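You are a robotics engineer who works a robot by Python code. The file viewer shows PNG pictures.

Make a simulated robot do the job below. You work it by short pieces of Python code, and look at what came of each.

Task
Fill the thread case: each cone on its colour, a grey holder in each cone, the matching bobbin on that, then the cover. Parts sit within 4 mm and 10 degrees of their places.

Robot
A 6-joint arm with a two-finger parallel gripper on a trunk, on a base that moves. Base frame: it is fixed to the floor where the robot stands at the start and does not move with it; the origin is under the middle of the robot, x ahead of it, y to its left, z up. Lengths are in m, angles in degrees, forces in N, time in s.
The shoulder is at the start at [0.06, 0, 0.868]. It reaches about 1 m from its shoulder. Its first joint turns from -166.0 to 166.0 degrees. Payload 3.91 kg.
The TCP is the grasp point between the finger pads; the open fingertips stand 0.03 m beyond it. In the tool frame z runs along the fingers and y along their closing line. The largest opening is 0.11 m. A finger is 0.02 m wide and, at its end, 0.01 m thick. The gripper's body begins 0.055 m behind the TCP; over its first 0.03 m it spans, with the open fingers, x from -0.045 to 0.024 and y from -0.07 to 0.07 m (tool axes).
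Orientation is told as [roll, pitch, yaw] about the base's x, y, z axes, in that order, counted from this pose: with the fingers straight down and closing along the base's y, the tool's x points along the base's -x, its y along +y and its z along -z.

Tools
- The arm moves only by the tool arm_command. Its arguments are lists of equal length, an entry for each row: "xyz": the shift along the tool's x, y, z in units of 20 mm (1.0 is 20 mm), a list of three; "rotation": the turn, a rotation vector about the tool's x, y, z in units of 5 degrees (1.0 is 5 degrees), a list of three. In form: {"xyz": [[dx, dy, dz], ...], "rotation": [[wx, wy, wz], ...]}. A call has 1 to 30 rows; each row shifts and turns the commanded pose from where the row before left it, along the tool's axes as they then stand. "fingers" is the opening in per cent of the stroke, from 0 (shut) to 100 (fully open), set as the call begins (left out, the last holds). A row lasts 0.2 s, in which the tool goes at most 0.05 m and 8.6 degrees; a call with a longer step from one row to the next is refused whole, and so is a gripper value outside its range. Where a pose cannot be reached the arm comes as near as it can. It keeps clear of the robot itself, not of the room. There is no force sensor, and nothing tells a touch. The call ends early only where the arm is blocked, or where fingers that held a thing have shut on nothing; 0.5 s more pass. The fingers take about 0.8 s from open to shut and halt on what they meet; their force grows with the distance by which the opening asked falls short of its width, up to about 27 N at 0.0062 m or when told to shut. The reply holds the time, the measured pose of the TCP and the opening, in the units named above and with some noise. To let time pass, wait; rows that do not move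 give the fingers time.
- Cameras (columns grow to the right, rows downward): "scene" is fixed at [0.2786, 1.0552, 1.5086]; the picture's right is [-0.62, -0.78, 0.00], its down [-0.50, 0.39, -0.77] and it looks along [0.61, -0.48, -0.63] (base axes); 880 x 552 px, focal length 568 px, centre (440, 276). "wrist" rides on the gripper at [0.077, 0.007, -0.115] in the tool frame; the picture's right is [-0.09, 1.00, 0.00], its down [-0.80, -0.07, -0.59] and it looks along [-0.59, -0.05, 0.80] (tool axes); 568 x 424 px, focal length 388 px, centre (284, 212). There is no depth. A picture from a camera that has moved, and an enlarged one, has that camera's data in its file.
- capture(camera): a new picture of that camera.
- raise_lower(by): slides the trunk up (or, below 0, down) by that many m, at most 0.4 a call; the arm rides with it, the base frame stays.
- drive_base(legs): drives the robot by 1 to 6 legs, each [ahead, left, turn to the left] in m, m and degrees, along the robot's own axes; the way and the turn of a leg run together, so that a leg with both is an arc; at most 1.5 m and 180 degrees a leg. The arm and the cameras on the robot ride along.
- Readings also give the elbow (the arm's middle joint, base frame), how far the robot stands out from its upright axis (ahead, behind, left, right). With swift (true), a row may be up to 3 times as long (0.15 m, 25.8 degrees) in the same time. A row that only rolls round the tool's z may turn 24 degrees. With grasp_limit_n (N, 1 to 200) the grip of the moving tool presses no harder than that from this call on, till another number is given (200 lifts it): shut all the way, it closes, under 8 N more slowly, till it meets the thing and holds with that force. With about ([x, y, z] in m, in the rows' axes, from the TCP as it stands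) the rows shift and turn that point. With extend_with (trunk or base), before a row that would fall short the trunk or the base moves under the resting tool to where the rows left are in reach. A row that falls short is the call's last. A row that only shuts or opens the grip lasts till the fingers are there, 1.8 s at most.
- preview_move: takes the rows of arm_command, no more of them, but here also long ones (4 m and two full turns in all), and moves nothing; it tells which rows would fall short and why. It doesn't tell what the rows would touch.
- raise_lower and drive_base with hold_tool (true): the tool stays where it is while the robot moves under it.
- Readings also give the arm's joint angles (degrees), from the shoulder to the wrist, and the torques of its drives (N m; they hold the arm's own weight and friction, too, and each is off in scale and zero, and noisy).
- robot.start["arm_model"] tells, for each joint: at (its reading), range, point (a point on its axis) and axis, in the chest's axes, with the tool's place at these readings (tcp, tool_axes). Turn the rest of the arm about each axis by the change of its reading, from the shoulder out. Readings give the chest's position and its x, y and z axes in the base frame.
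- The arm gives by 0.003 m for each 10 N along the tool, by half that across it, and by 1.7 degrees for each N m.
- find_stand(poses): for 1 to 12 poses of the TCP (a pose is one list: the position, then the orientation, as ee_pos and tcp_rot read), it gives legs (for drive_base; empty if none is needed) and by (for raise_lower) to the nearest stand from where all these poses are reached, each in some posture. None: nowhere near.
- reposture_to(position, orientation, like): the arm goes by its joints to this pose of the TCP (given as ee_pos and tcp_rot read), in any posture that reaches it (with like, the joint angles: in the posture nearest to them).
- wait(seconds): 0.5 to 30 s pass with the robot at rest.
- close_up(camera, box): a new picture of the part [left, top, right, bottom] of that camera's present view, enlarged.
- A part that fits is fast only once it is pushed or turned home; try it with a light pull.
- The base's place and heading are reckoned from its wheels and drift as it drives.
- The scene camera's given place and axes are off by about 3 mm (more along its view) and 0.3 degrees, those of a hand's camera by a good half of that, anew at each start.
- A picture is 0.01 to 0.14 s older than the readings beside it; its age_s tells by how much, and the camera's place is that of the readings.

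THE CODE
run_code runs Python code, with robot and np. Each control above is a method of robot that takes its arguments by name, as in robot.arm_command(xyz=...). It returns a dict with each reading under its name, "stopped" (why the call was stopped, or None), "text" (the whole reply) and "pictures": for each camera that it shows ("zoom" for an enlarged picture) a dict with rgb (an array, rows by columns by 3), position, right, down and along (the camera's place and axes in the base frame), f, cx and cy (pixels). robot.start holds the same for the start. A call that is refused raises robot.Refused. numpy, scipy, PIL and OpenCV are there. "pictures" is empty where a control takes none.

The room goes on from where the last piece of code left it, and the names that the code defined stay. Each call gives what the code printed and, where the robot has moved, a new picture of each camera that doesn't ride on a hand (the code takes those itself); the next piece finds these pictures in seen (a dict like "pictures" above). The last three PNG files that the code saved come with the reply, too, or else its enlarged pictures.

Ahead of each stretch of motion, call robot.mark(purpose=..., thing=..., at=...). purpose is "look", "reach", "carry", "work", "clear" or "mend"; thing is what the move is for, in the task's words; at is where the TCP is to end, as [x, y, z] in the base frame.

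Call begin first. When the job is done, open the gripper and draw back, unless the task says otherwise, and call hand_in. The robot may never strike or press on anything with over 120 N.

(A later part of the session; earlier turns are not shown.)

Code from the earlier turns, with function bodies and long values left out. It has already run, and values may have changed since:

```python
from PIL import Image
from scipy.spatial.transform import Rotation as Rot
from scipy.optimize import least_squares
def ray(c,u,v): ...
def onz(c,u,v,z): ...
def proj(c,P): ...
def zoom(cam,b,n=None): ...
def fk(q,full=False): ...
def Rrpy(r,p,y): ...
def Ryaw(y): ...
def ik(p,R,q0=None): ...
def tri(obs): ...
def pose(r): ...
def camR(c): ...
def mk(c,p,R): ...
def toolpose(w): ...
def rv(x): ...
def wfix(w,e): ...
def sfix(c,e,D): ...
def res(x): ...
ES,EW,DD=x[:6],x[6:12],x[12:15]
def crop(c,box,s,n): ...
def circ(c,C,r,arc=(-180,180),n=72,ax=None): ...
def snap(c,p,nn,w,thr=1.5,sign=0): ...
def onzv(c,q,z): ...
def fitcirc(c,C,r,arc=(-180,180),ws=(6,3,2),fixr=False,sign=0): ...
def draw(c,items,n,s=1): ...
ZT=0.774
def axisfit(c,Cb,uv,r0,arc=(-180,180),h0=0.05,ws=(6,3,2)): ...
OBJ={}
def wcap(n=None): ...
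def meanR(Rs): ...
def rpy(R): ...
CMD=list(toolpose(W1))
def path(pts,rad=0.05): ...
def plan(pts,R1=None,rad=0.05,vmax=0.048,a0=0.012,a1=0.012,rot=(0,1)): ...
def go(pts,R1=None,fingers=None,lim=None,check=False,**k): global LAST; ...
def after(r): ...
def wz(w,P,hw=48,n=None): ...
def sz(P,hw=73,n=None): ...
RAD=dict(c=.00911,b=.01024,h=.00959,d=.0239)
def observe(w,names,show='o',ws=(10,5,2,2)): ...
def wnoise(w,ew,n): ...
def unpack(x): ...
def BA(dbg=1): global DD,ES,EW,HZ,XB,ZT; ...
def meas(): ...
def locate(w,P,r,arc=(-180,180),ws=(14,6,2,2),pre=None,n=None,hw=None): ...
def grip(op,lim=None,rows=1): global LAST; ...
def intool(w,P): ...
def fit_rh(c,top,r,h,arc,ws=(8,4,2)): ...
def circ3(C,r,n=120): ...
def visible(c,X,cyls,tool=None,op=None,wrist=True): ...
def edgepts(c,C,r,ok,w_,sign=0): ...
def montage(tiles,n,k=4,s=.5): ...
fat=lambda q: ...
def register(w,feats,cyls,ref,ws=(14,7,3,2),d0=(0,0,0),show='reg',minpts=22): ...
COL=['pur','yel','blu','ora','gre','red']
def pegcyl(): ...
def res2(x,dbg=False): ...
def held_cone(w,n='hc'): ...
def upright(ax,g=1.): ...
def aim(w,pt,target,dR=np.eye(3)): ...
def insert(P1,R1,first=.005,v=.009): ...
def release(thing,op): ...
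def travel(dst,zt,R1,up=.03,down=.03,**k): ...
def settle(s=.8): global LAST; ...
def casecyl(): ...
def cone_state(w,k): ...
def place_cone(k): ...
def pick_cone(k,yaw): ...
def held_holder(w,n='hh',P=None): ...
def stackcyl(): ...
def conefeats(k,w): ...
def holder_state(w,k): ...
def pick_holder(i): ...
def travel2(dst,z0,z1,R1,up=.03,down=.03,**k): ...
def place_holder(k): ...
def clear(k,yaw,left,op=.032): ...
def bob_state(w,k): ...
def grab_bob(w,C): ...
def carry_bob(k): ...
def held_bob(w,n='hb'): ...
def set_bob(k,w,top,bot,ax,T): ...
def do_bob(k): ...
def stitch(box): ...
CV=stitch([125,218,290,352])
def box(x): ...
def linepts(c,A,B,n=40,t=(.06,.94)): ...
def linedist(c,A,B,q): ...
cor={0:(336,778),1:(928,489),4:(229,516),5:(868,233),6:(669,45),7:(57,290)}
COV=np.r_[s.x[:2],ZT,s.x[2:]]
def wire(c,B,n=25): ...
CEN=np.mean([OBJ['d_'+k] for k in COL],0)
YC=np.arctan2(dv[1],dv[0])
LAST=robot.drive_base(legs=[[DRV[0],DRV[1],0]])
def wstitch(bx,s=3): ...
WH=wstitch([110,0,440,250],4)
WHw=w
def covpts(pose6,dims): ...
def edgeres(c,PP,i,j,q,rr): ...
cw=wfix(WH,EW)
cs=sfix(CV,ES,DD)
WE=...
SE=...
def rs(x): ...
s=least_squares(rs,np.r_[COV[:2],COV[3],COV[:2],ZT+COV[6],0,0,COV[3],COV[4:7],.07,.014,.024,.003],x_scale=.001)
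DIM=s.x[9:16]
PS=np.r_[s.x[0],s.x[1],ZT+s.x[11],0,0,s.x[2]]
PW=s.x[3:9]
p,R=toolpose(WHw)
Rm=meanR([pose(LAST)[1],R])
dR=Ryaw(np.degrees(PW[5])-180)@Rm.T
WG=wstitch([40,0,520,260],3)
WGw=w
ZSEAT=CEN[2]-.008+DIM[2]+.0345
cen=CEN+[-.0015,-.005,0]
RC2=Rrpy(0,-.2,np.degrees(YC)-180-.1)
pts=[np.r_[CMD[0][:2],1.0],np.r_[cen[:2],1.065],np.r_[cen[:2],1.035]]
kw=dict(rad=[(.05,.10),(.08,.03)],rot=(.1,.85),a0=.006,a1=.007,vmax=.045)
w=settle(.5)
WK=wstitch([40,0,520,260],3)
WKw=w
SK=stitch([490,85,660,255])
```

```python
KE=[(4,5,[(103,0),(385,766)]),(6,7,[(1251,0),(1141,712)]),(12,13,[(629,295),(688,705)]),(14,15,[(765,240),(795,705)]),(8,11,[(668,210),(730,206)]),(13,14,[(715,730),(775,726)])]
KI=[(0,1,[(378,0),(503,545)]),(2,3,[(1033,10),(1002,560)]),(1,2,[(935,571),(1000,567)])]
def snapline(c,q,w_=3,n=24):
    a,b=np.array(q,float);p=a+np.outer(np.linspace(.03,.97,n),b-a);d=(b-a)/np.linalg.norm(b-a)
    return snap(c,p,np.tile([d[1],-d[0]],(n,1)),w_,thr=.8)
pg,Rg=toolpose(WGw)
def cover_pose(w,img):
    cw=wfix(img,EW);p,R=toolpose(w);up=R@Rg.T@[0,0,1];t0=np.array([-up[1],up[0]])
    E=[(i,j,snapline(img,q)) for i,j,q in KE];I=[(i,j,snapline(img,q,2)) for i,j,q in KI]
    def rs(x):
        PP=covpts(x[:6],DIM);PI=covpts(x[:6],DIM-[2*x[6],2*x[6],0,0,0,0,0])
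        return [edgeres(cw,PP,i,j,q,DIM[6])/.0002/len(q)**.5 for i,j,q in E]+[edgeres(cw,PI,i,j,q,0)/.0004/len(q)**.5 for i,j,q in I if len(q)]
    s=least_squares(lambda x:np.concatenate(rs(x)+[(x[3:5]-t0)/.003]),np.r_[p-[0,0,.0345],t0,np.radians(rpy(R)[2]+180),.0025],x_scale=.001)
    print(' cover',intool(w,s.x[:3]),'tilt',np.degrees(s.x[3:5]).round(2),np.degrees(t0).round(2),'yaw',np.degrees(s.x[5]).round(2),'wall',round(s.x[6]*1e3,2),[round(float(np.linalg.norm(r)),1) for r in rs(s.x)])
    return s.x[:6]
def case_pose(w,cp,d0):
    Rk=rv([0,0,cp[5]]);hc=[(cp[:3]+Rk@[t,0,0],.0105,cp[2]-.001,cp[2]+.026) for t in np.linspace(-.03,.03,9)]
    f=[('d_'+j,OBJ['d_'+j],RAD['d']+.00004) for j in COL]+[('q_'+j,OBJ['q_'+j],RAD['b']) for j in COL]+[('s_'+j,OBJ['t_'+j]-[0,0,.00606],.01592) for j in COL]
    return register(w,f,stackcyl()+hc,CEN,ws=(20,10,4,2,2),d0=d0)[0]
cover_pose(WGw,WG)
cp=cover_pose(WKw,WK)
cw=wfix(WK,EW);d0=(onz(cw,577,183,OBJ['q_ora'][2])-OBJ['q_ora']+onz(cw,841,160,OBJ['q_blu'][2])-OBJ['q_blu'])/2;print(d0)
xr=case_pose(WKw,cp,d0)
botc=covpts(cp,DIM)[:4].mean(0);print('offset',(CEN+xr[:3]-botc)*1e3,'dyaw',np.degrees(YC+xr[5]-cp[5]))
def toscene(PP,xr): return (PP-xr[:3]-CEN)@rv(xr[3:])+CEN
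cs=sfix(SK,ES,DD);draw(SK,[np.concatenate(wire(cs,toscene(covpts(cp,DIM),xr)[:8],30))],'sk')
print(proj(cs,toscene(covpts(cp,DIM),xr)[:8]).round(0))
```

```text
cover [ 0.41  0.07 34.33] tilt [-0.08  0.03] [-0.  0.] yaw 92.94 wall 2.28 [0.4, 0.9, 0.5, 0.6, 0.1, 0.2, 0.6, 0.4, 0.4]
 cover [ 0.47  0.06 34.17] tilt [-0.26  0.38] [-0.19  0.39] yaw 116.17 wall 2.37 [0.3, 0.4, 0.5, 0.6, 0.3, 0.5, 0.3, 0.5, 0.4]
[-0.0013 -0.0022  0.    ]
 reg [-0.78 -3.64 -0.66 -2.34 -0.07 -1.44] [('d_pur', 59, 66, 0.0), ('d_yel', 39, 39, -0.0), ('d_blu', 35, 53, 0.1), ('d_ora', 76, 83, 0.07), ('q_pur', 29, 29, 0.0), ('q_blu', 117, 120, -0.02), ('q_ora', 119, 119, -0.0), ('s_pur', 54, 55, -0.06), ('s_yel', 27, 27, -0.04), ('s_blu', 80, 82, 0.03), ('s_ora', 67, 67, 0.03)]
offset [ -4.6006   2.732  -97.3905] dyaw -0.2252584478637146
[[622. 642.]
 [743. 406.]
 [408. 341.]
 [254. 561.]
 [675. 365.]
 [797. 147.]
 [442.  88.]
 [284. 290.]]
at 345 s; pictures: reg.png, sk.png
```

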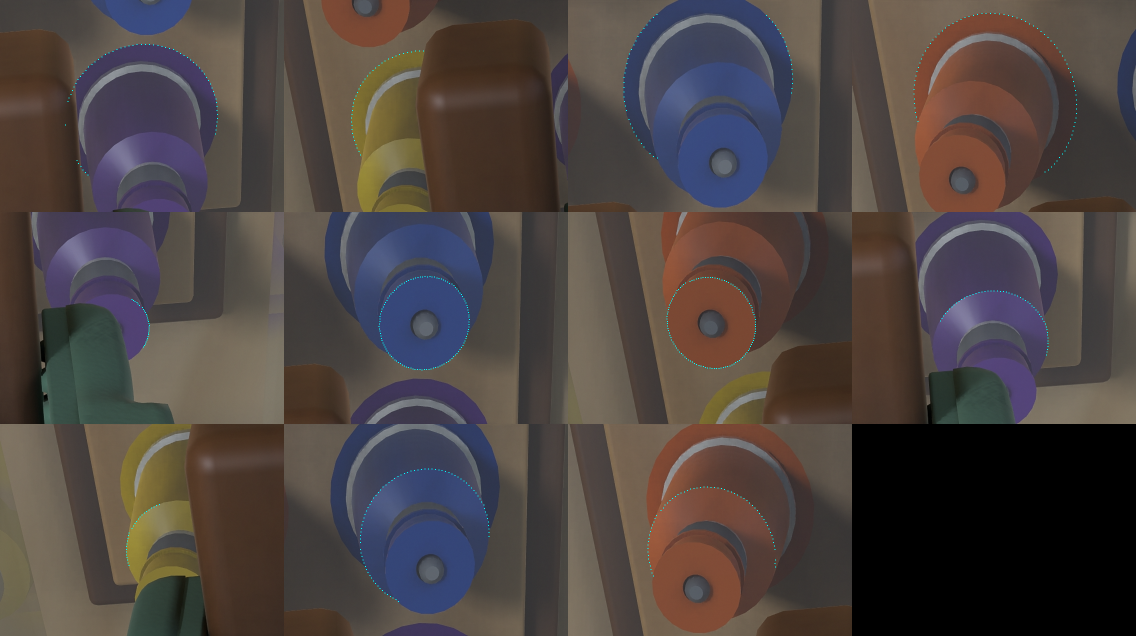

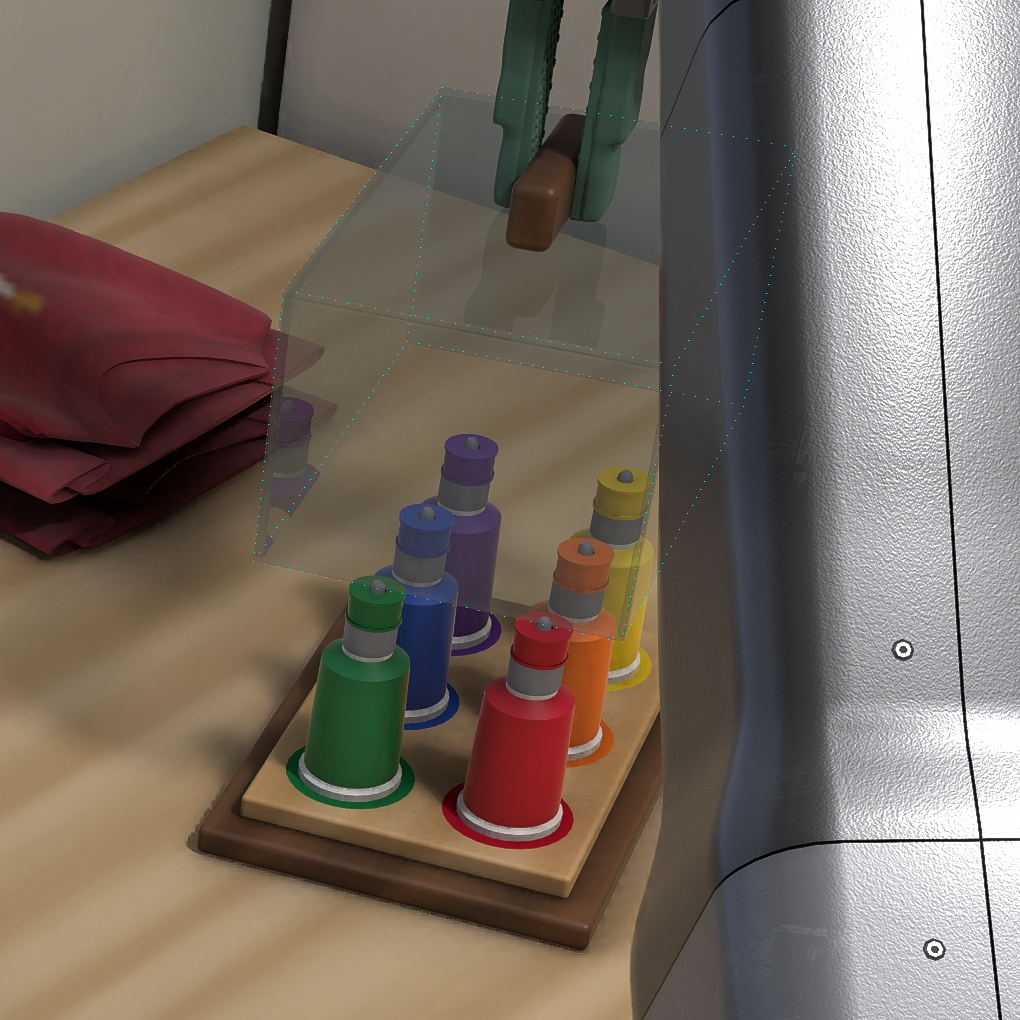

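```python
def cover_aim(w,cp,xr,h,g=1.):
    Rnow=rv([cp[3],cp[4],0])@rv([0,0,cp[5]]);Rwant=rv([xr[3]*.5,xr[4]*.5,0])@rv([0,0,YC+xr[5]])
    dR=rv(g*Rot.from_matrix(Rwant@Rnow.T).as_rotvec())
    return aim(w,covpts(cp,DIM)[:4].mean(0),CEN+xr[:3]+[0,0,h],dR)
def cover_state(w,d0):
    img=wstitch([40,0,520,260],3);cp=cover_pose(w,img);xr=case_pose(w,cp,d0);Image.fromarray(img['rgb']).save('wk.png')
    botc=covpts(cp,DIM)[:4].mean(0);print('offset',(CEN+xr[:3]-botc)*1e3,'dyaw',np.degrees(YC+xr[5]-cp[5]))
    S=stitch([495,125,645,255]);draw(S,[np.concatenate(wire(sfix(S,ES,DD),toscene(covpts(cp,DIM),xr)[:8],8))],'sk')
    return cp,xr
P1,R1=cover_aim(WKw,cp,xr,.007)
go([np.r_[P1[:2],CMD[0][2]-.015],P1],R1,rad=.008,vmax=.02,a0=.006,a1=.005,rot=(0,.4));w=settle(.5)
cp,xr=cover_state(w,xr[:3]);print(LAST['joint torques'])
```

```text
t 346.8 cmd [0.9569 0.1123 0.9446] ee-cmd [ 6.7 -0.6  1.3] cam-cmd [ 5.2 -1.   1.1] rot [0.0, -0.2, -64.0] [  0.01  -0.19 -63.93] open 0.0157 
t 347.3 cmd [0.9569 0.1123 0.9446] ee-cmd [ 6.7 -0.6  1.3] cam-cmd [ 5.2 -1.   1.2] rot [0.0, -0.2, -64.0] [  0.01  -0.18 -63.93] open 0.0157 
 cover [ 0.46  0.05 34.2 ] tilt [ 0.09 -0.22] [ 0.16 -0.23] yaw 116.12 wall 2.35 [0.3, 0.5, 0.5, 0.6, 0.2, 0.5, 0.3, 0.4, 0.6]
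 reg [-1.47 -2.82  0.58  0.54 -0.41 -1.13] [('d_pur', 22, 23, 0.03), ('d_blu', 53, 56, 0.0), ('d_ora', 51, 51, 0.03), ('q_blu', 107, 107, -0.02), ('q_ora', 95, 95, 0.0), ('q_red', 43, 43, -0.0), ('s_blu', 78, 78, 0.02), ('s_ora', 48, 48, 0.04), ('s_red', 24, 24, 0.04)]
offset [ 0.034   0.4445 -7.6626] dyaw -0.15895520968021026
[-0.54, -22.71, 0.18, -14.46, -1.59, -0.16, -0.28]
at 347 s; pictures: scene, reg.png, wk.png, sk.png
```

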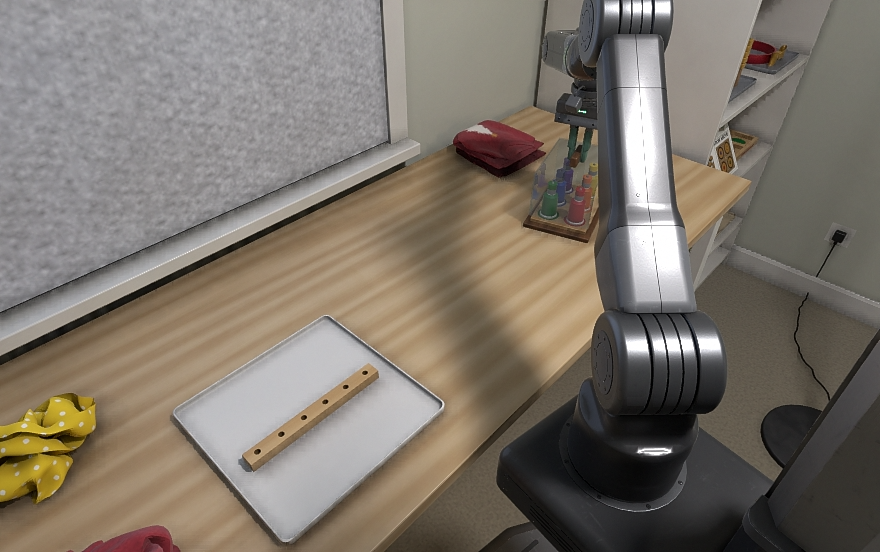

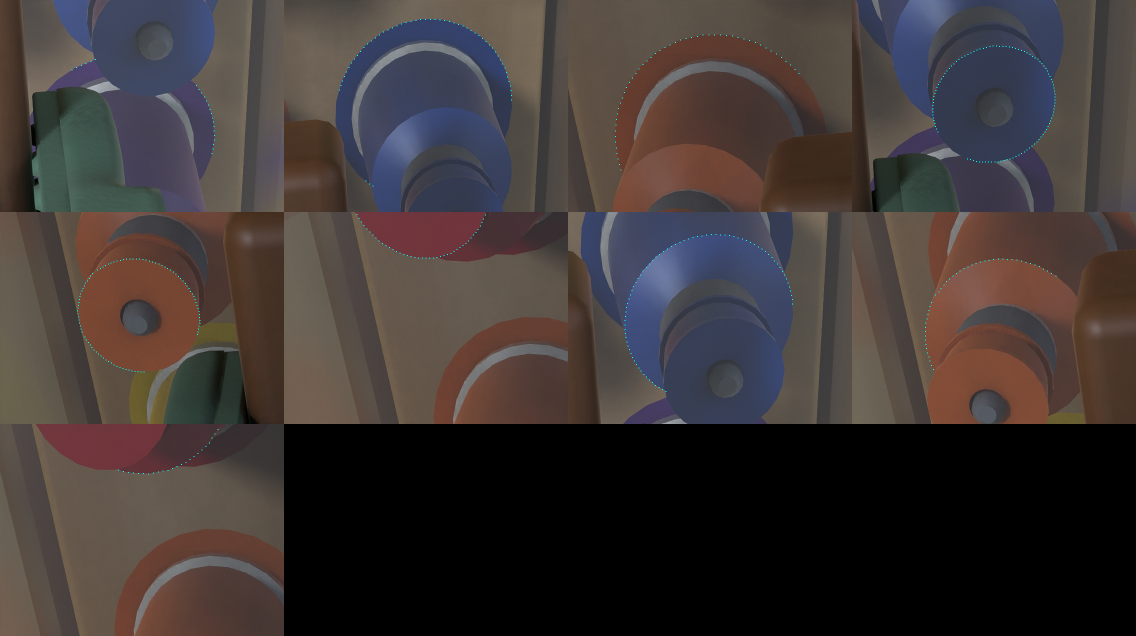

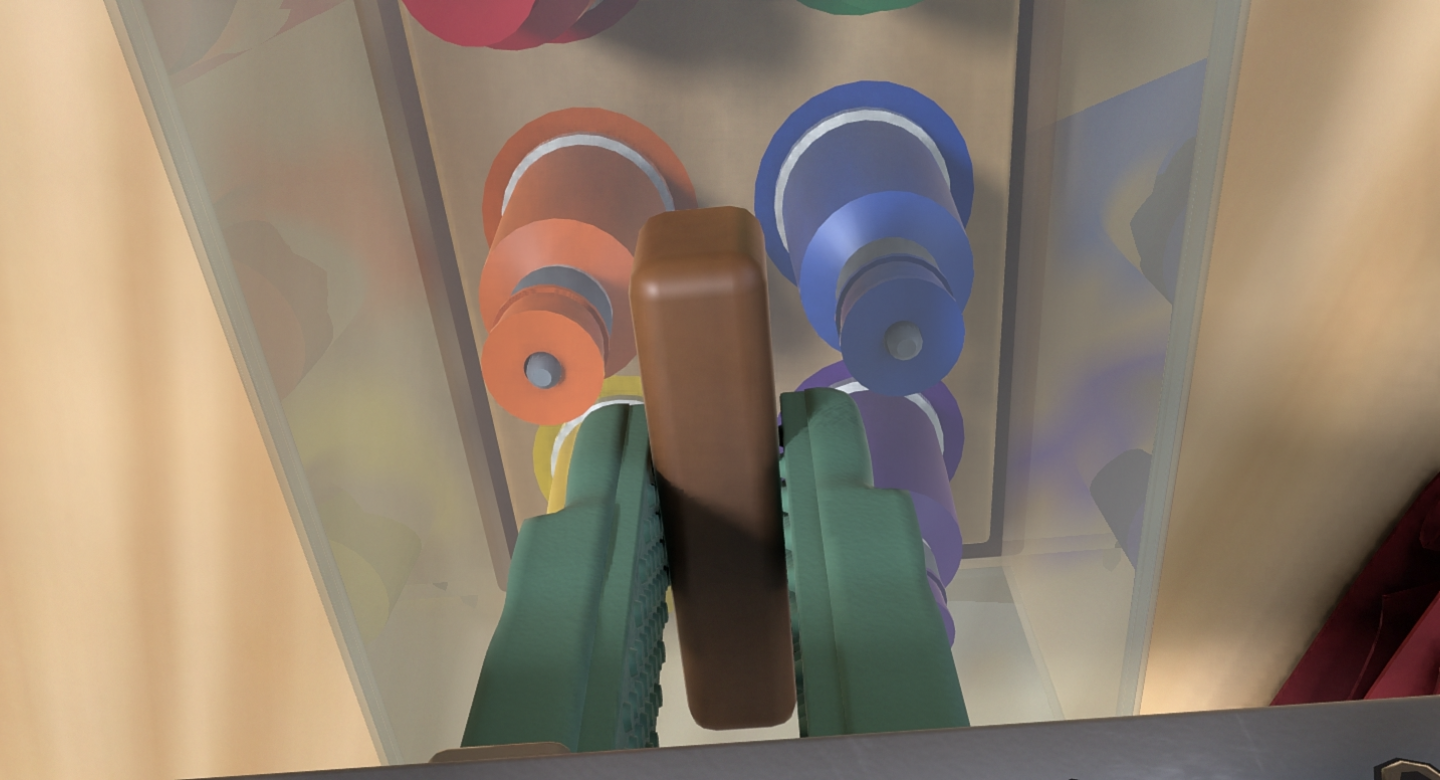

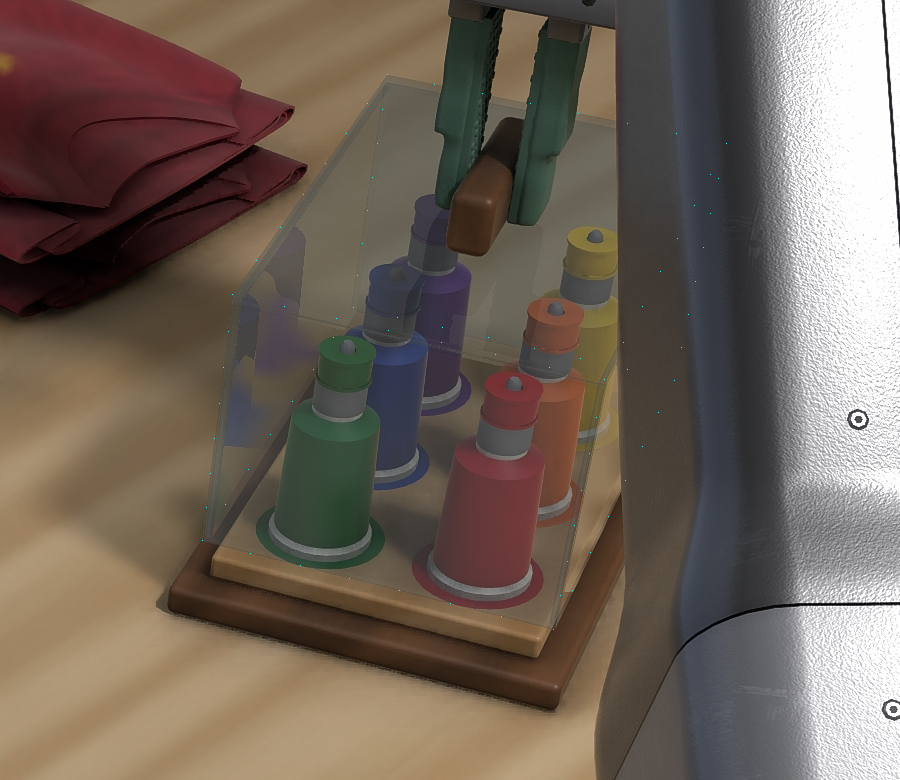

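```python
P1,R1=cover_aim(w,cp,xr,-.0100,g=.5)
w=insert(P1,R1,first=.003,v=.005)
cp,xr=cover_state(w,xr[:3]);print(LAST['joint torques'])
```

```text
t 348.5 cmd [0.9572 0.1128 0.927 ] ee-cmd [ 6.2 -0.6  1.3] cam-cmd [ 5.7 -0.9  1.7] rot [-0.1, -0.1, -64.0] [ -0.14  -0.1  -63.96] open 0.0157 
 cover [ 0.49  0.05 34.17] tilt [0.1  0.01] [ 0.17 -0.06] yaw 116.1 wall 2.12 [0.2, 0.6, 0.5, 0.5, 0.2, 0.4, 0.5, 0.8, 0.8]
 reg [-0.58 -2.86  0.59  0.25  0.51 -1.49] [('d_blu', 53, 54, 0.0), ('d_ora', 49, 49, 0.02), ('q_blu', 77, 77, -0.02), ('q_ora', 71, 71, -0.02), ('q_gre', 25, 25, -0.0), ('q_red', 53, 53, 0.0), ('s_blu', 71, 71, 0.02), ('s_ora', 50, 50, 0.04), ('s_gre', 20, 20, 0.07), ('s_red', 26, 26, 0.03)]
offset [ 0.734  -0.3462  9.5072] dyaw -0.15840755291742348
[-0.24, -22.05, 0.04, -13.01, -1.42, -0.18, -0.24]
at 348 s; pictures: scene, reg.png, wk.png, sk.png
```

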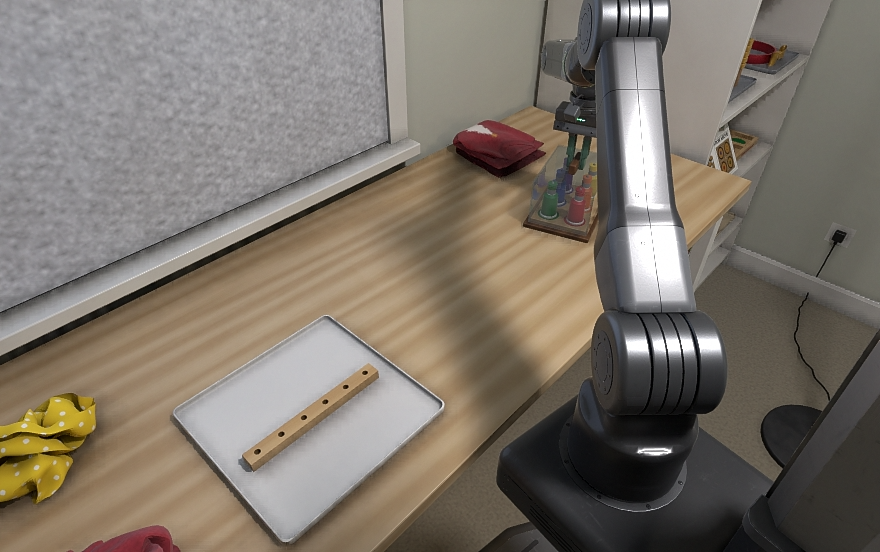

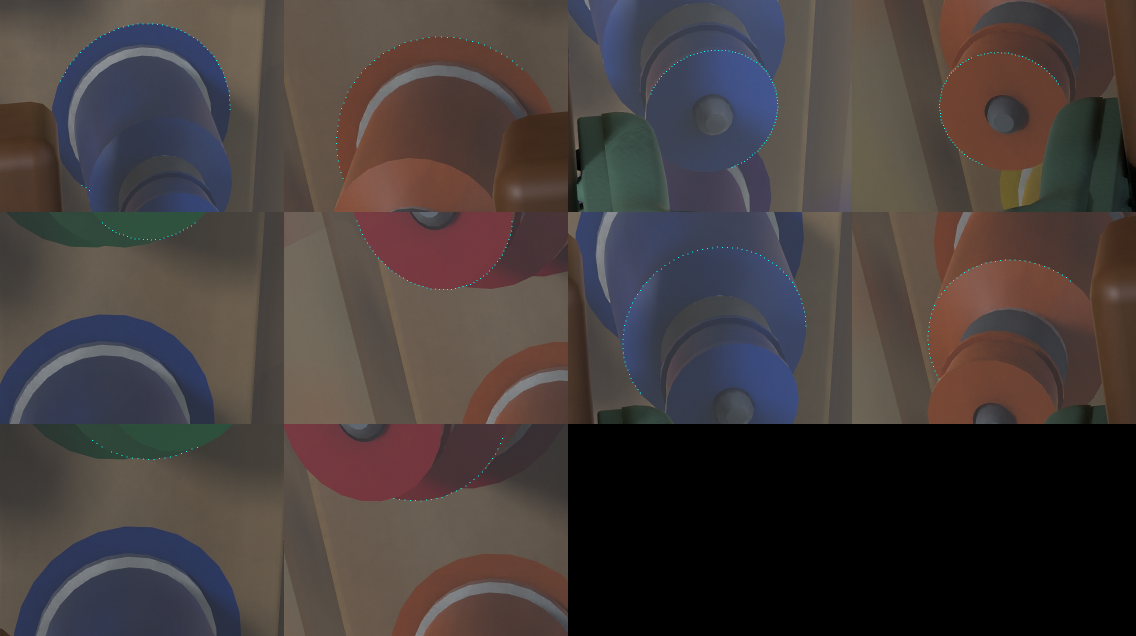

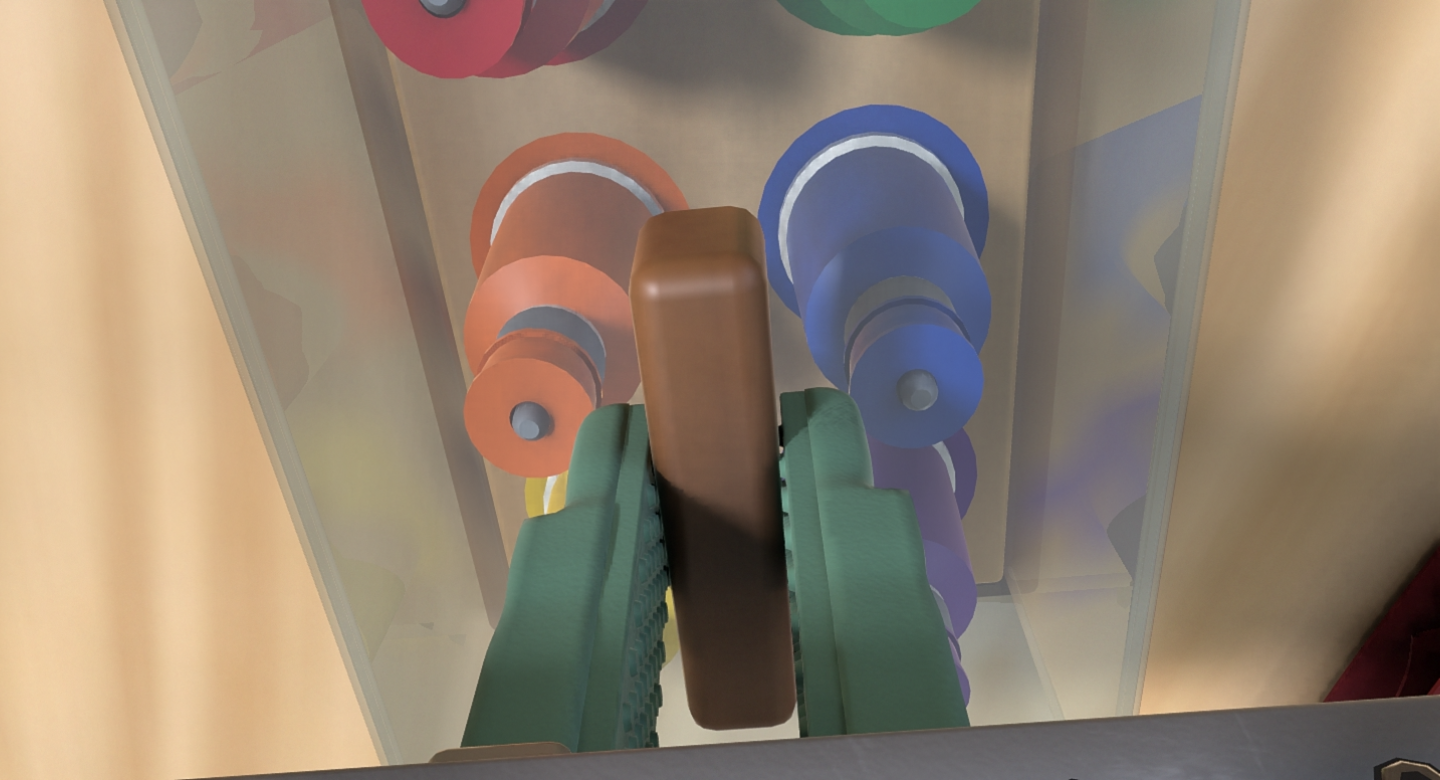

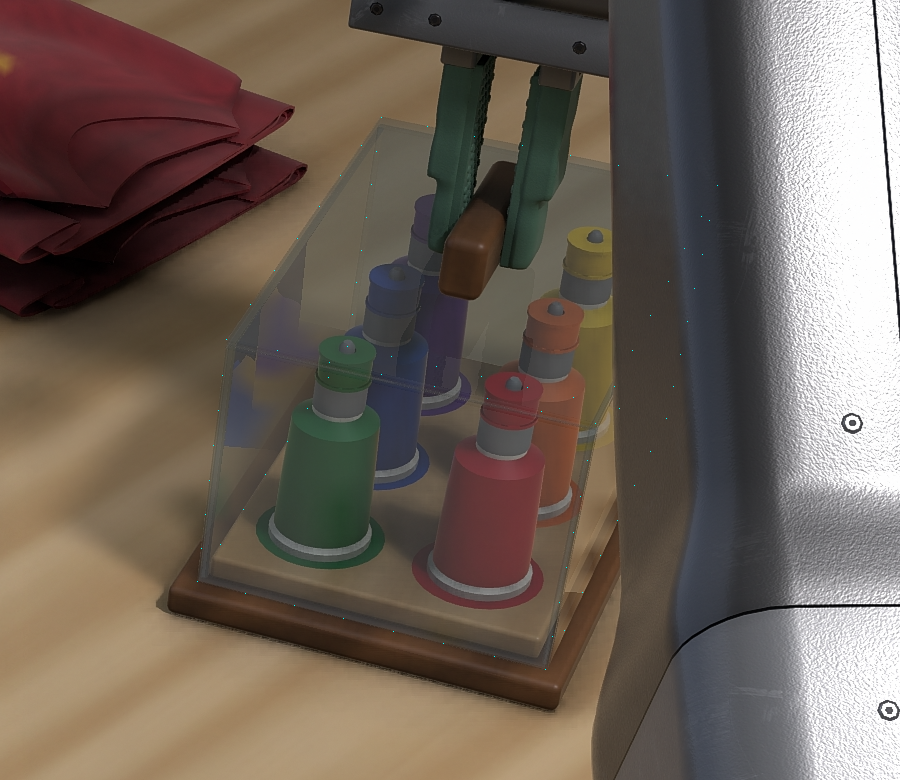

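```python
robot.mark(purpose='work',thing='cover',at=(meas()[0]-[0,0,.001]).tolist())
w=go([CMD[0]-[0,0,.003]],a0=.003,a1=.003)
cp,xr=cover_state(w,xr[:3]);print(LAST['joint torques'])
import os
for n in('reg.png','wk.png'): os.remove(n)
```

```text
t 349.1 cmd [0.9572 0.1128 0.924 ] ee-cmd [ 6.  -0.6  4.2] cam-cmd [ 5.5 -0.8  4.7] rot [0.0, -0.1, -64.0] [ -0.06  -0.17 -63.98] open 0.0157 
 cover [ 0.5   0.03 34.16] tilt [ 0.06 -0.07] [ 0.14 -0.16] yaw 116.08 wall 2.1 [0.3, 0.4, 0.4, 0.5, 0.2, 0.4, 0.4, 0.8, 0.7]
 reg [-0.5  -2.83  0.63  0.29 -0.03 -1.53] [('d_blu', 51, 55, -0.0), ('d_ora', 47, 47, 0.02), ('q_blu', 79, 79, -0.02), ('q_ora', 67, 67, -0.0), ('q_gre', 27, 27, -0.01), ('q_red', 52, 52, 0.0), ('s_blu', 71, 71, 0.02), ('s_ora', 47, 47, 0.04), ('s_gre', 20, 20, 0.07), ('s_red', 27, 27, 0.04)]
offset [ 0.7553 -0.2652  9.5523] dyaw -0.13450179856156108
[-1.02, -18.49, 0.05, -9.82, -0.47, -1.02, -0.28]
at 349 s; pictures: scene, sk.png
```

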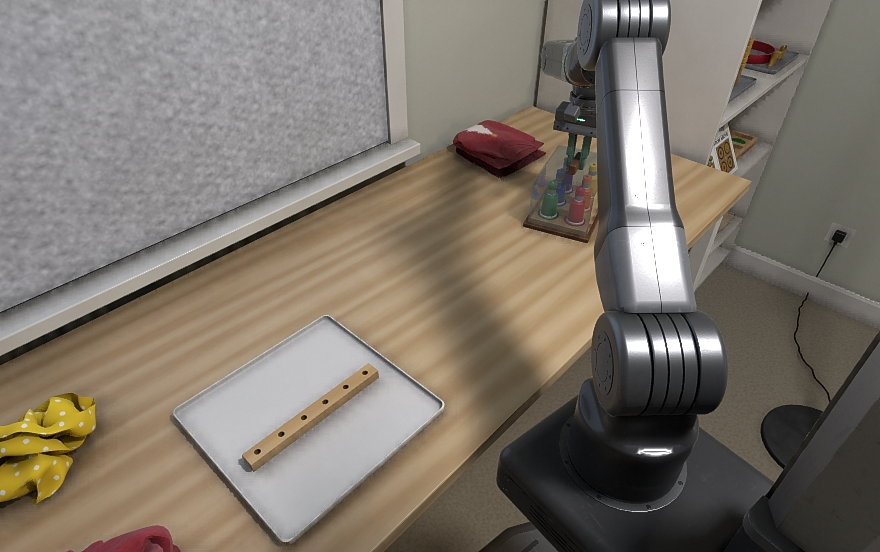

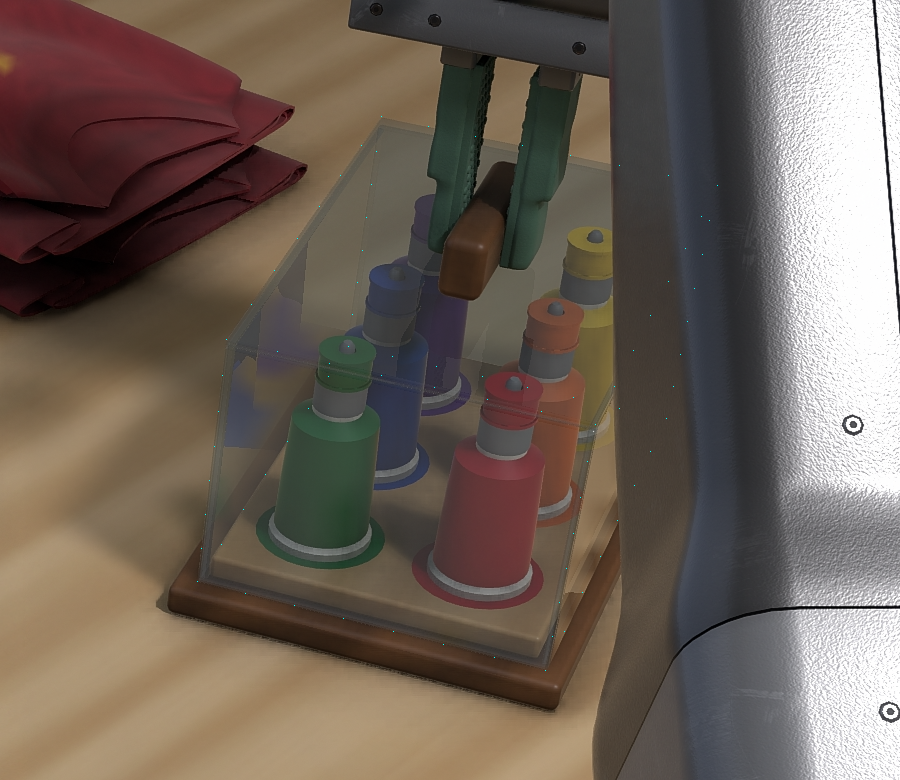

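```python
end=np.array([.85,.11,1.08])
robot.mark(purpose='clear',thing='cover',at=end.tolist())
d=CMD[1].T@np.array([0,0,.003])/.02
LAST=robot.arm_command(xyz=[d.tolist(),[0,0,0],[0,0,0]],rotation=[[0,0,0]]*3,fingers=60);CMD[0]=CMD[0]+[0,0,.003];after(LAST)
assert LAST['opening']>.04
go([np.r_[CMD[0][:2],1.04],end],rad=[(.05,.06)],fingers=.11)
S=stitch([495,125,645,255]);Image.fromarray(S['rgb']).save('final.png');c=sfix(S,ES,DD)
for k in COL:
    C1,r,q,e=fitcirc(c,OBJ['q_'+k],RAD['b'],ws=(4,2,2),fixr=True);print(k,((C1-OBJ['d_'+k])*1e3).round(1),e)
ideal=covpts(np.r_[CEN[:2],CEN[2]-.0095+DIM[2],0,0,YC],DIM)[:8]
draw(S,fat(np.concatenate(wire(c,ideal,10))),'final2')
```

```text
t 350.0 cmd [0.9572 0.1128 0.927 ] ee-cmd [ 7.3 -0.1 -1.9] cam-cmd [ 5.5 -0.3 -1.3] rot [-0.1, -0.1, -64.0] [ -0.14  -0.14 -63.97] open 0.0666 
t 352.3 cmd [0.85 0.11 1.08] ee-cmd [ 7.2 -2.   1.4] cam-cmd [ 5.8 -1.4 -0.4] rot [-0.1, 0.1, -63.8] [ -0.15  -0.05 -63.97] open 0.1093 
pur [-0.3 -1.  78.7] (60, 0.22)
yel [-0.1 -0.5 78.7] (66, 0.18)
blu [-1.1 -0.2 78.7] (63, 0.28)
ora [-0.8 -0.3 78.7] (64, 0.27)
gre [-0.2 -0.1 78.7] (64, 0.24)
red [-0.4 -1.1 78.7] (65, 0.13)
at 352 s; pictures: scene, final.png, final2.png
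```

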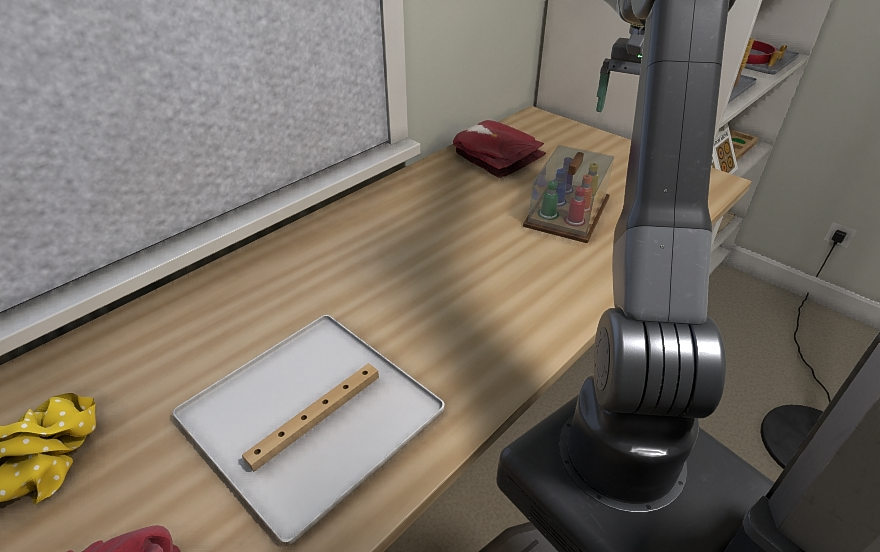

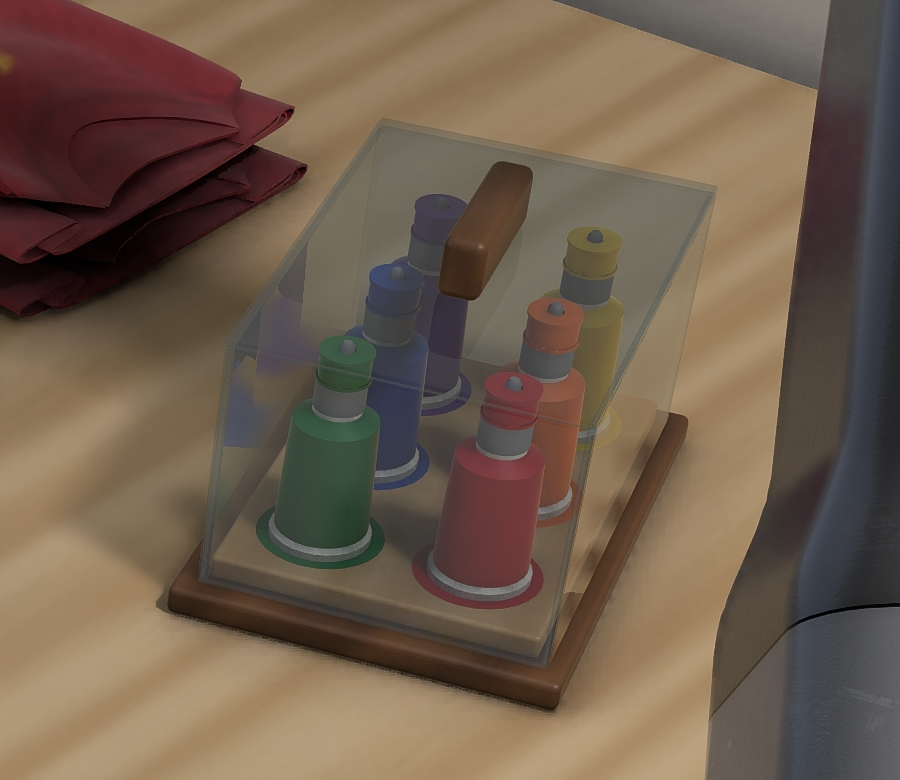

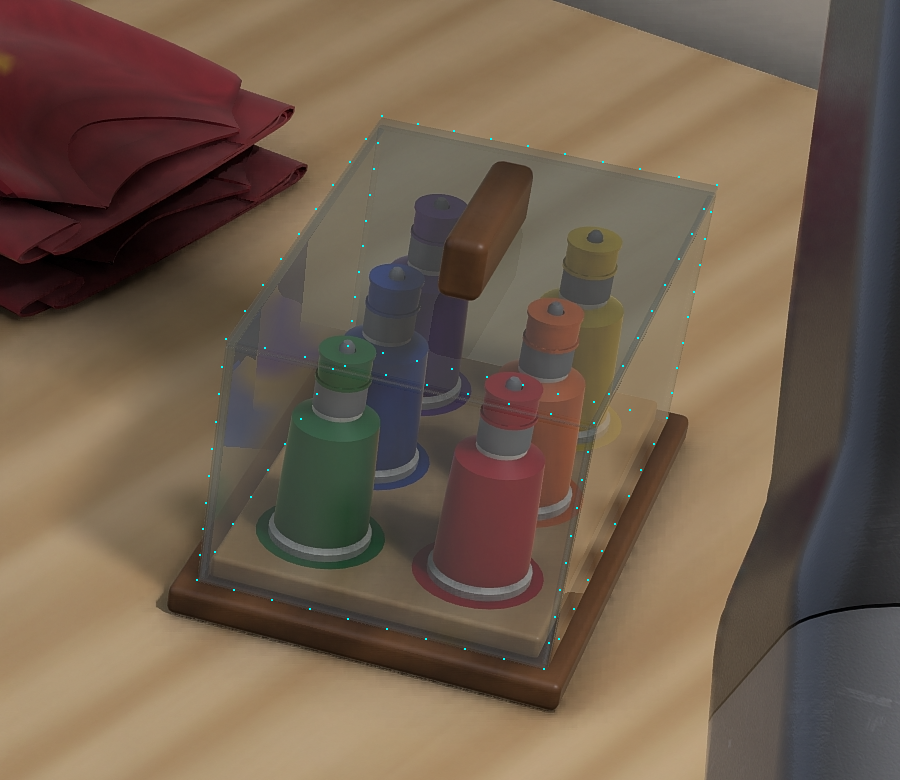

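Request:
hand_in()

```text
Handed in.
```

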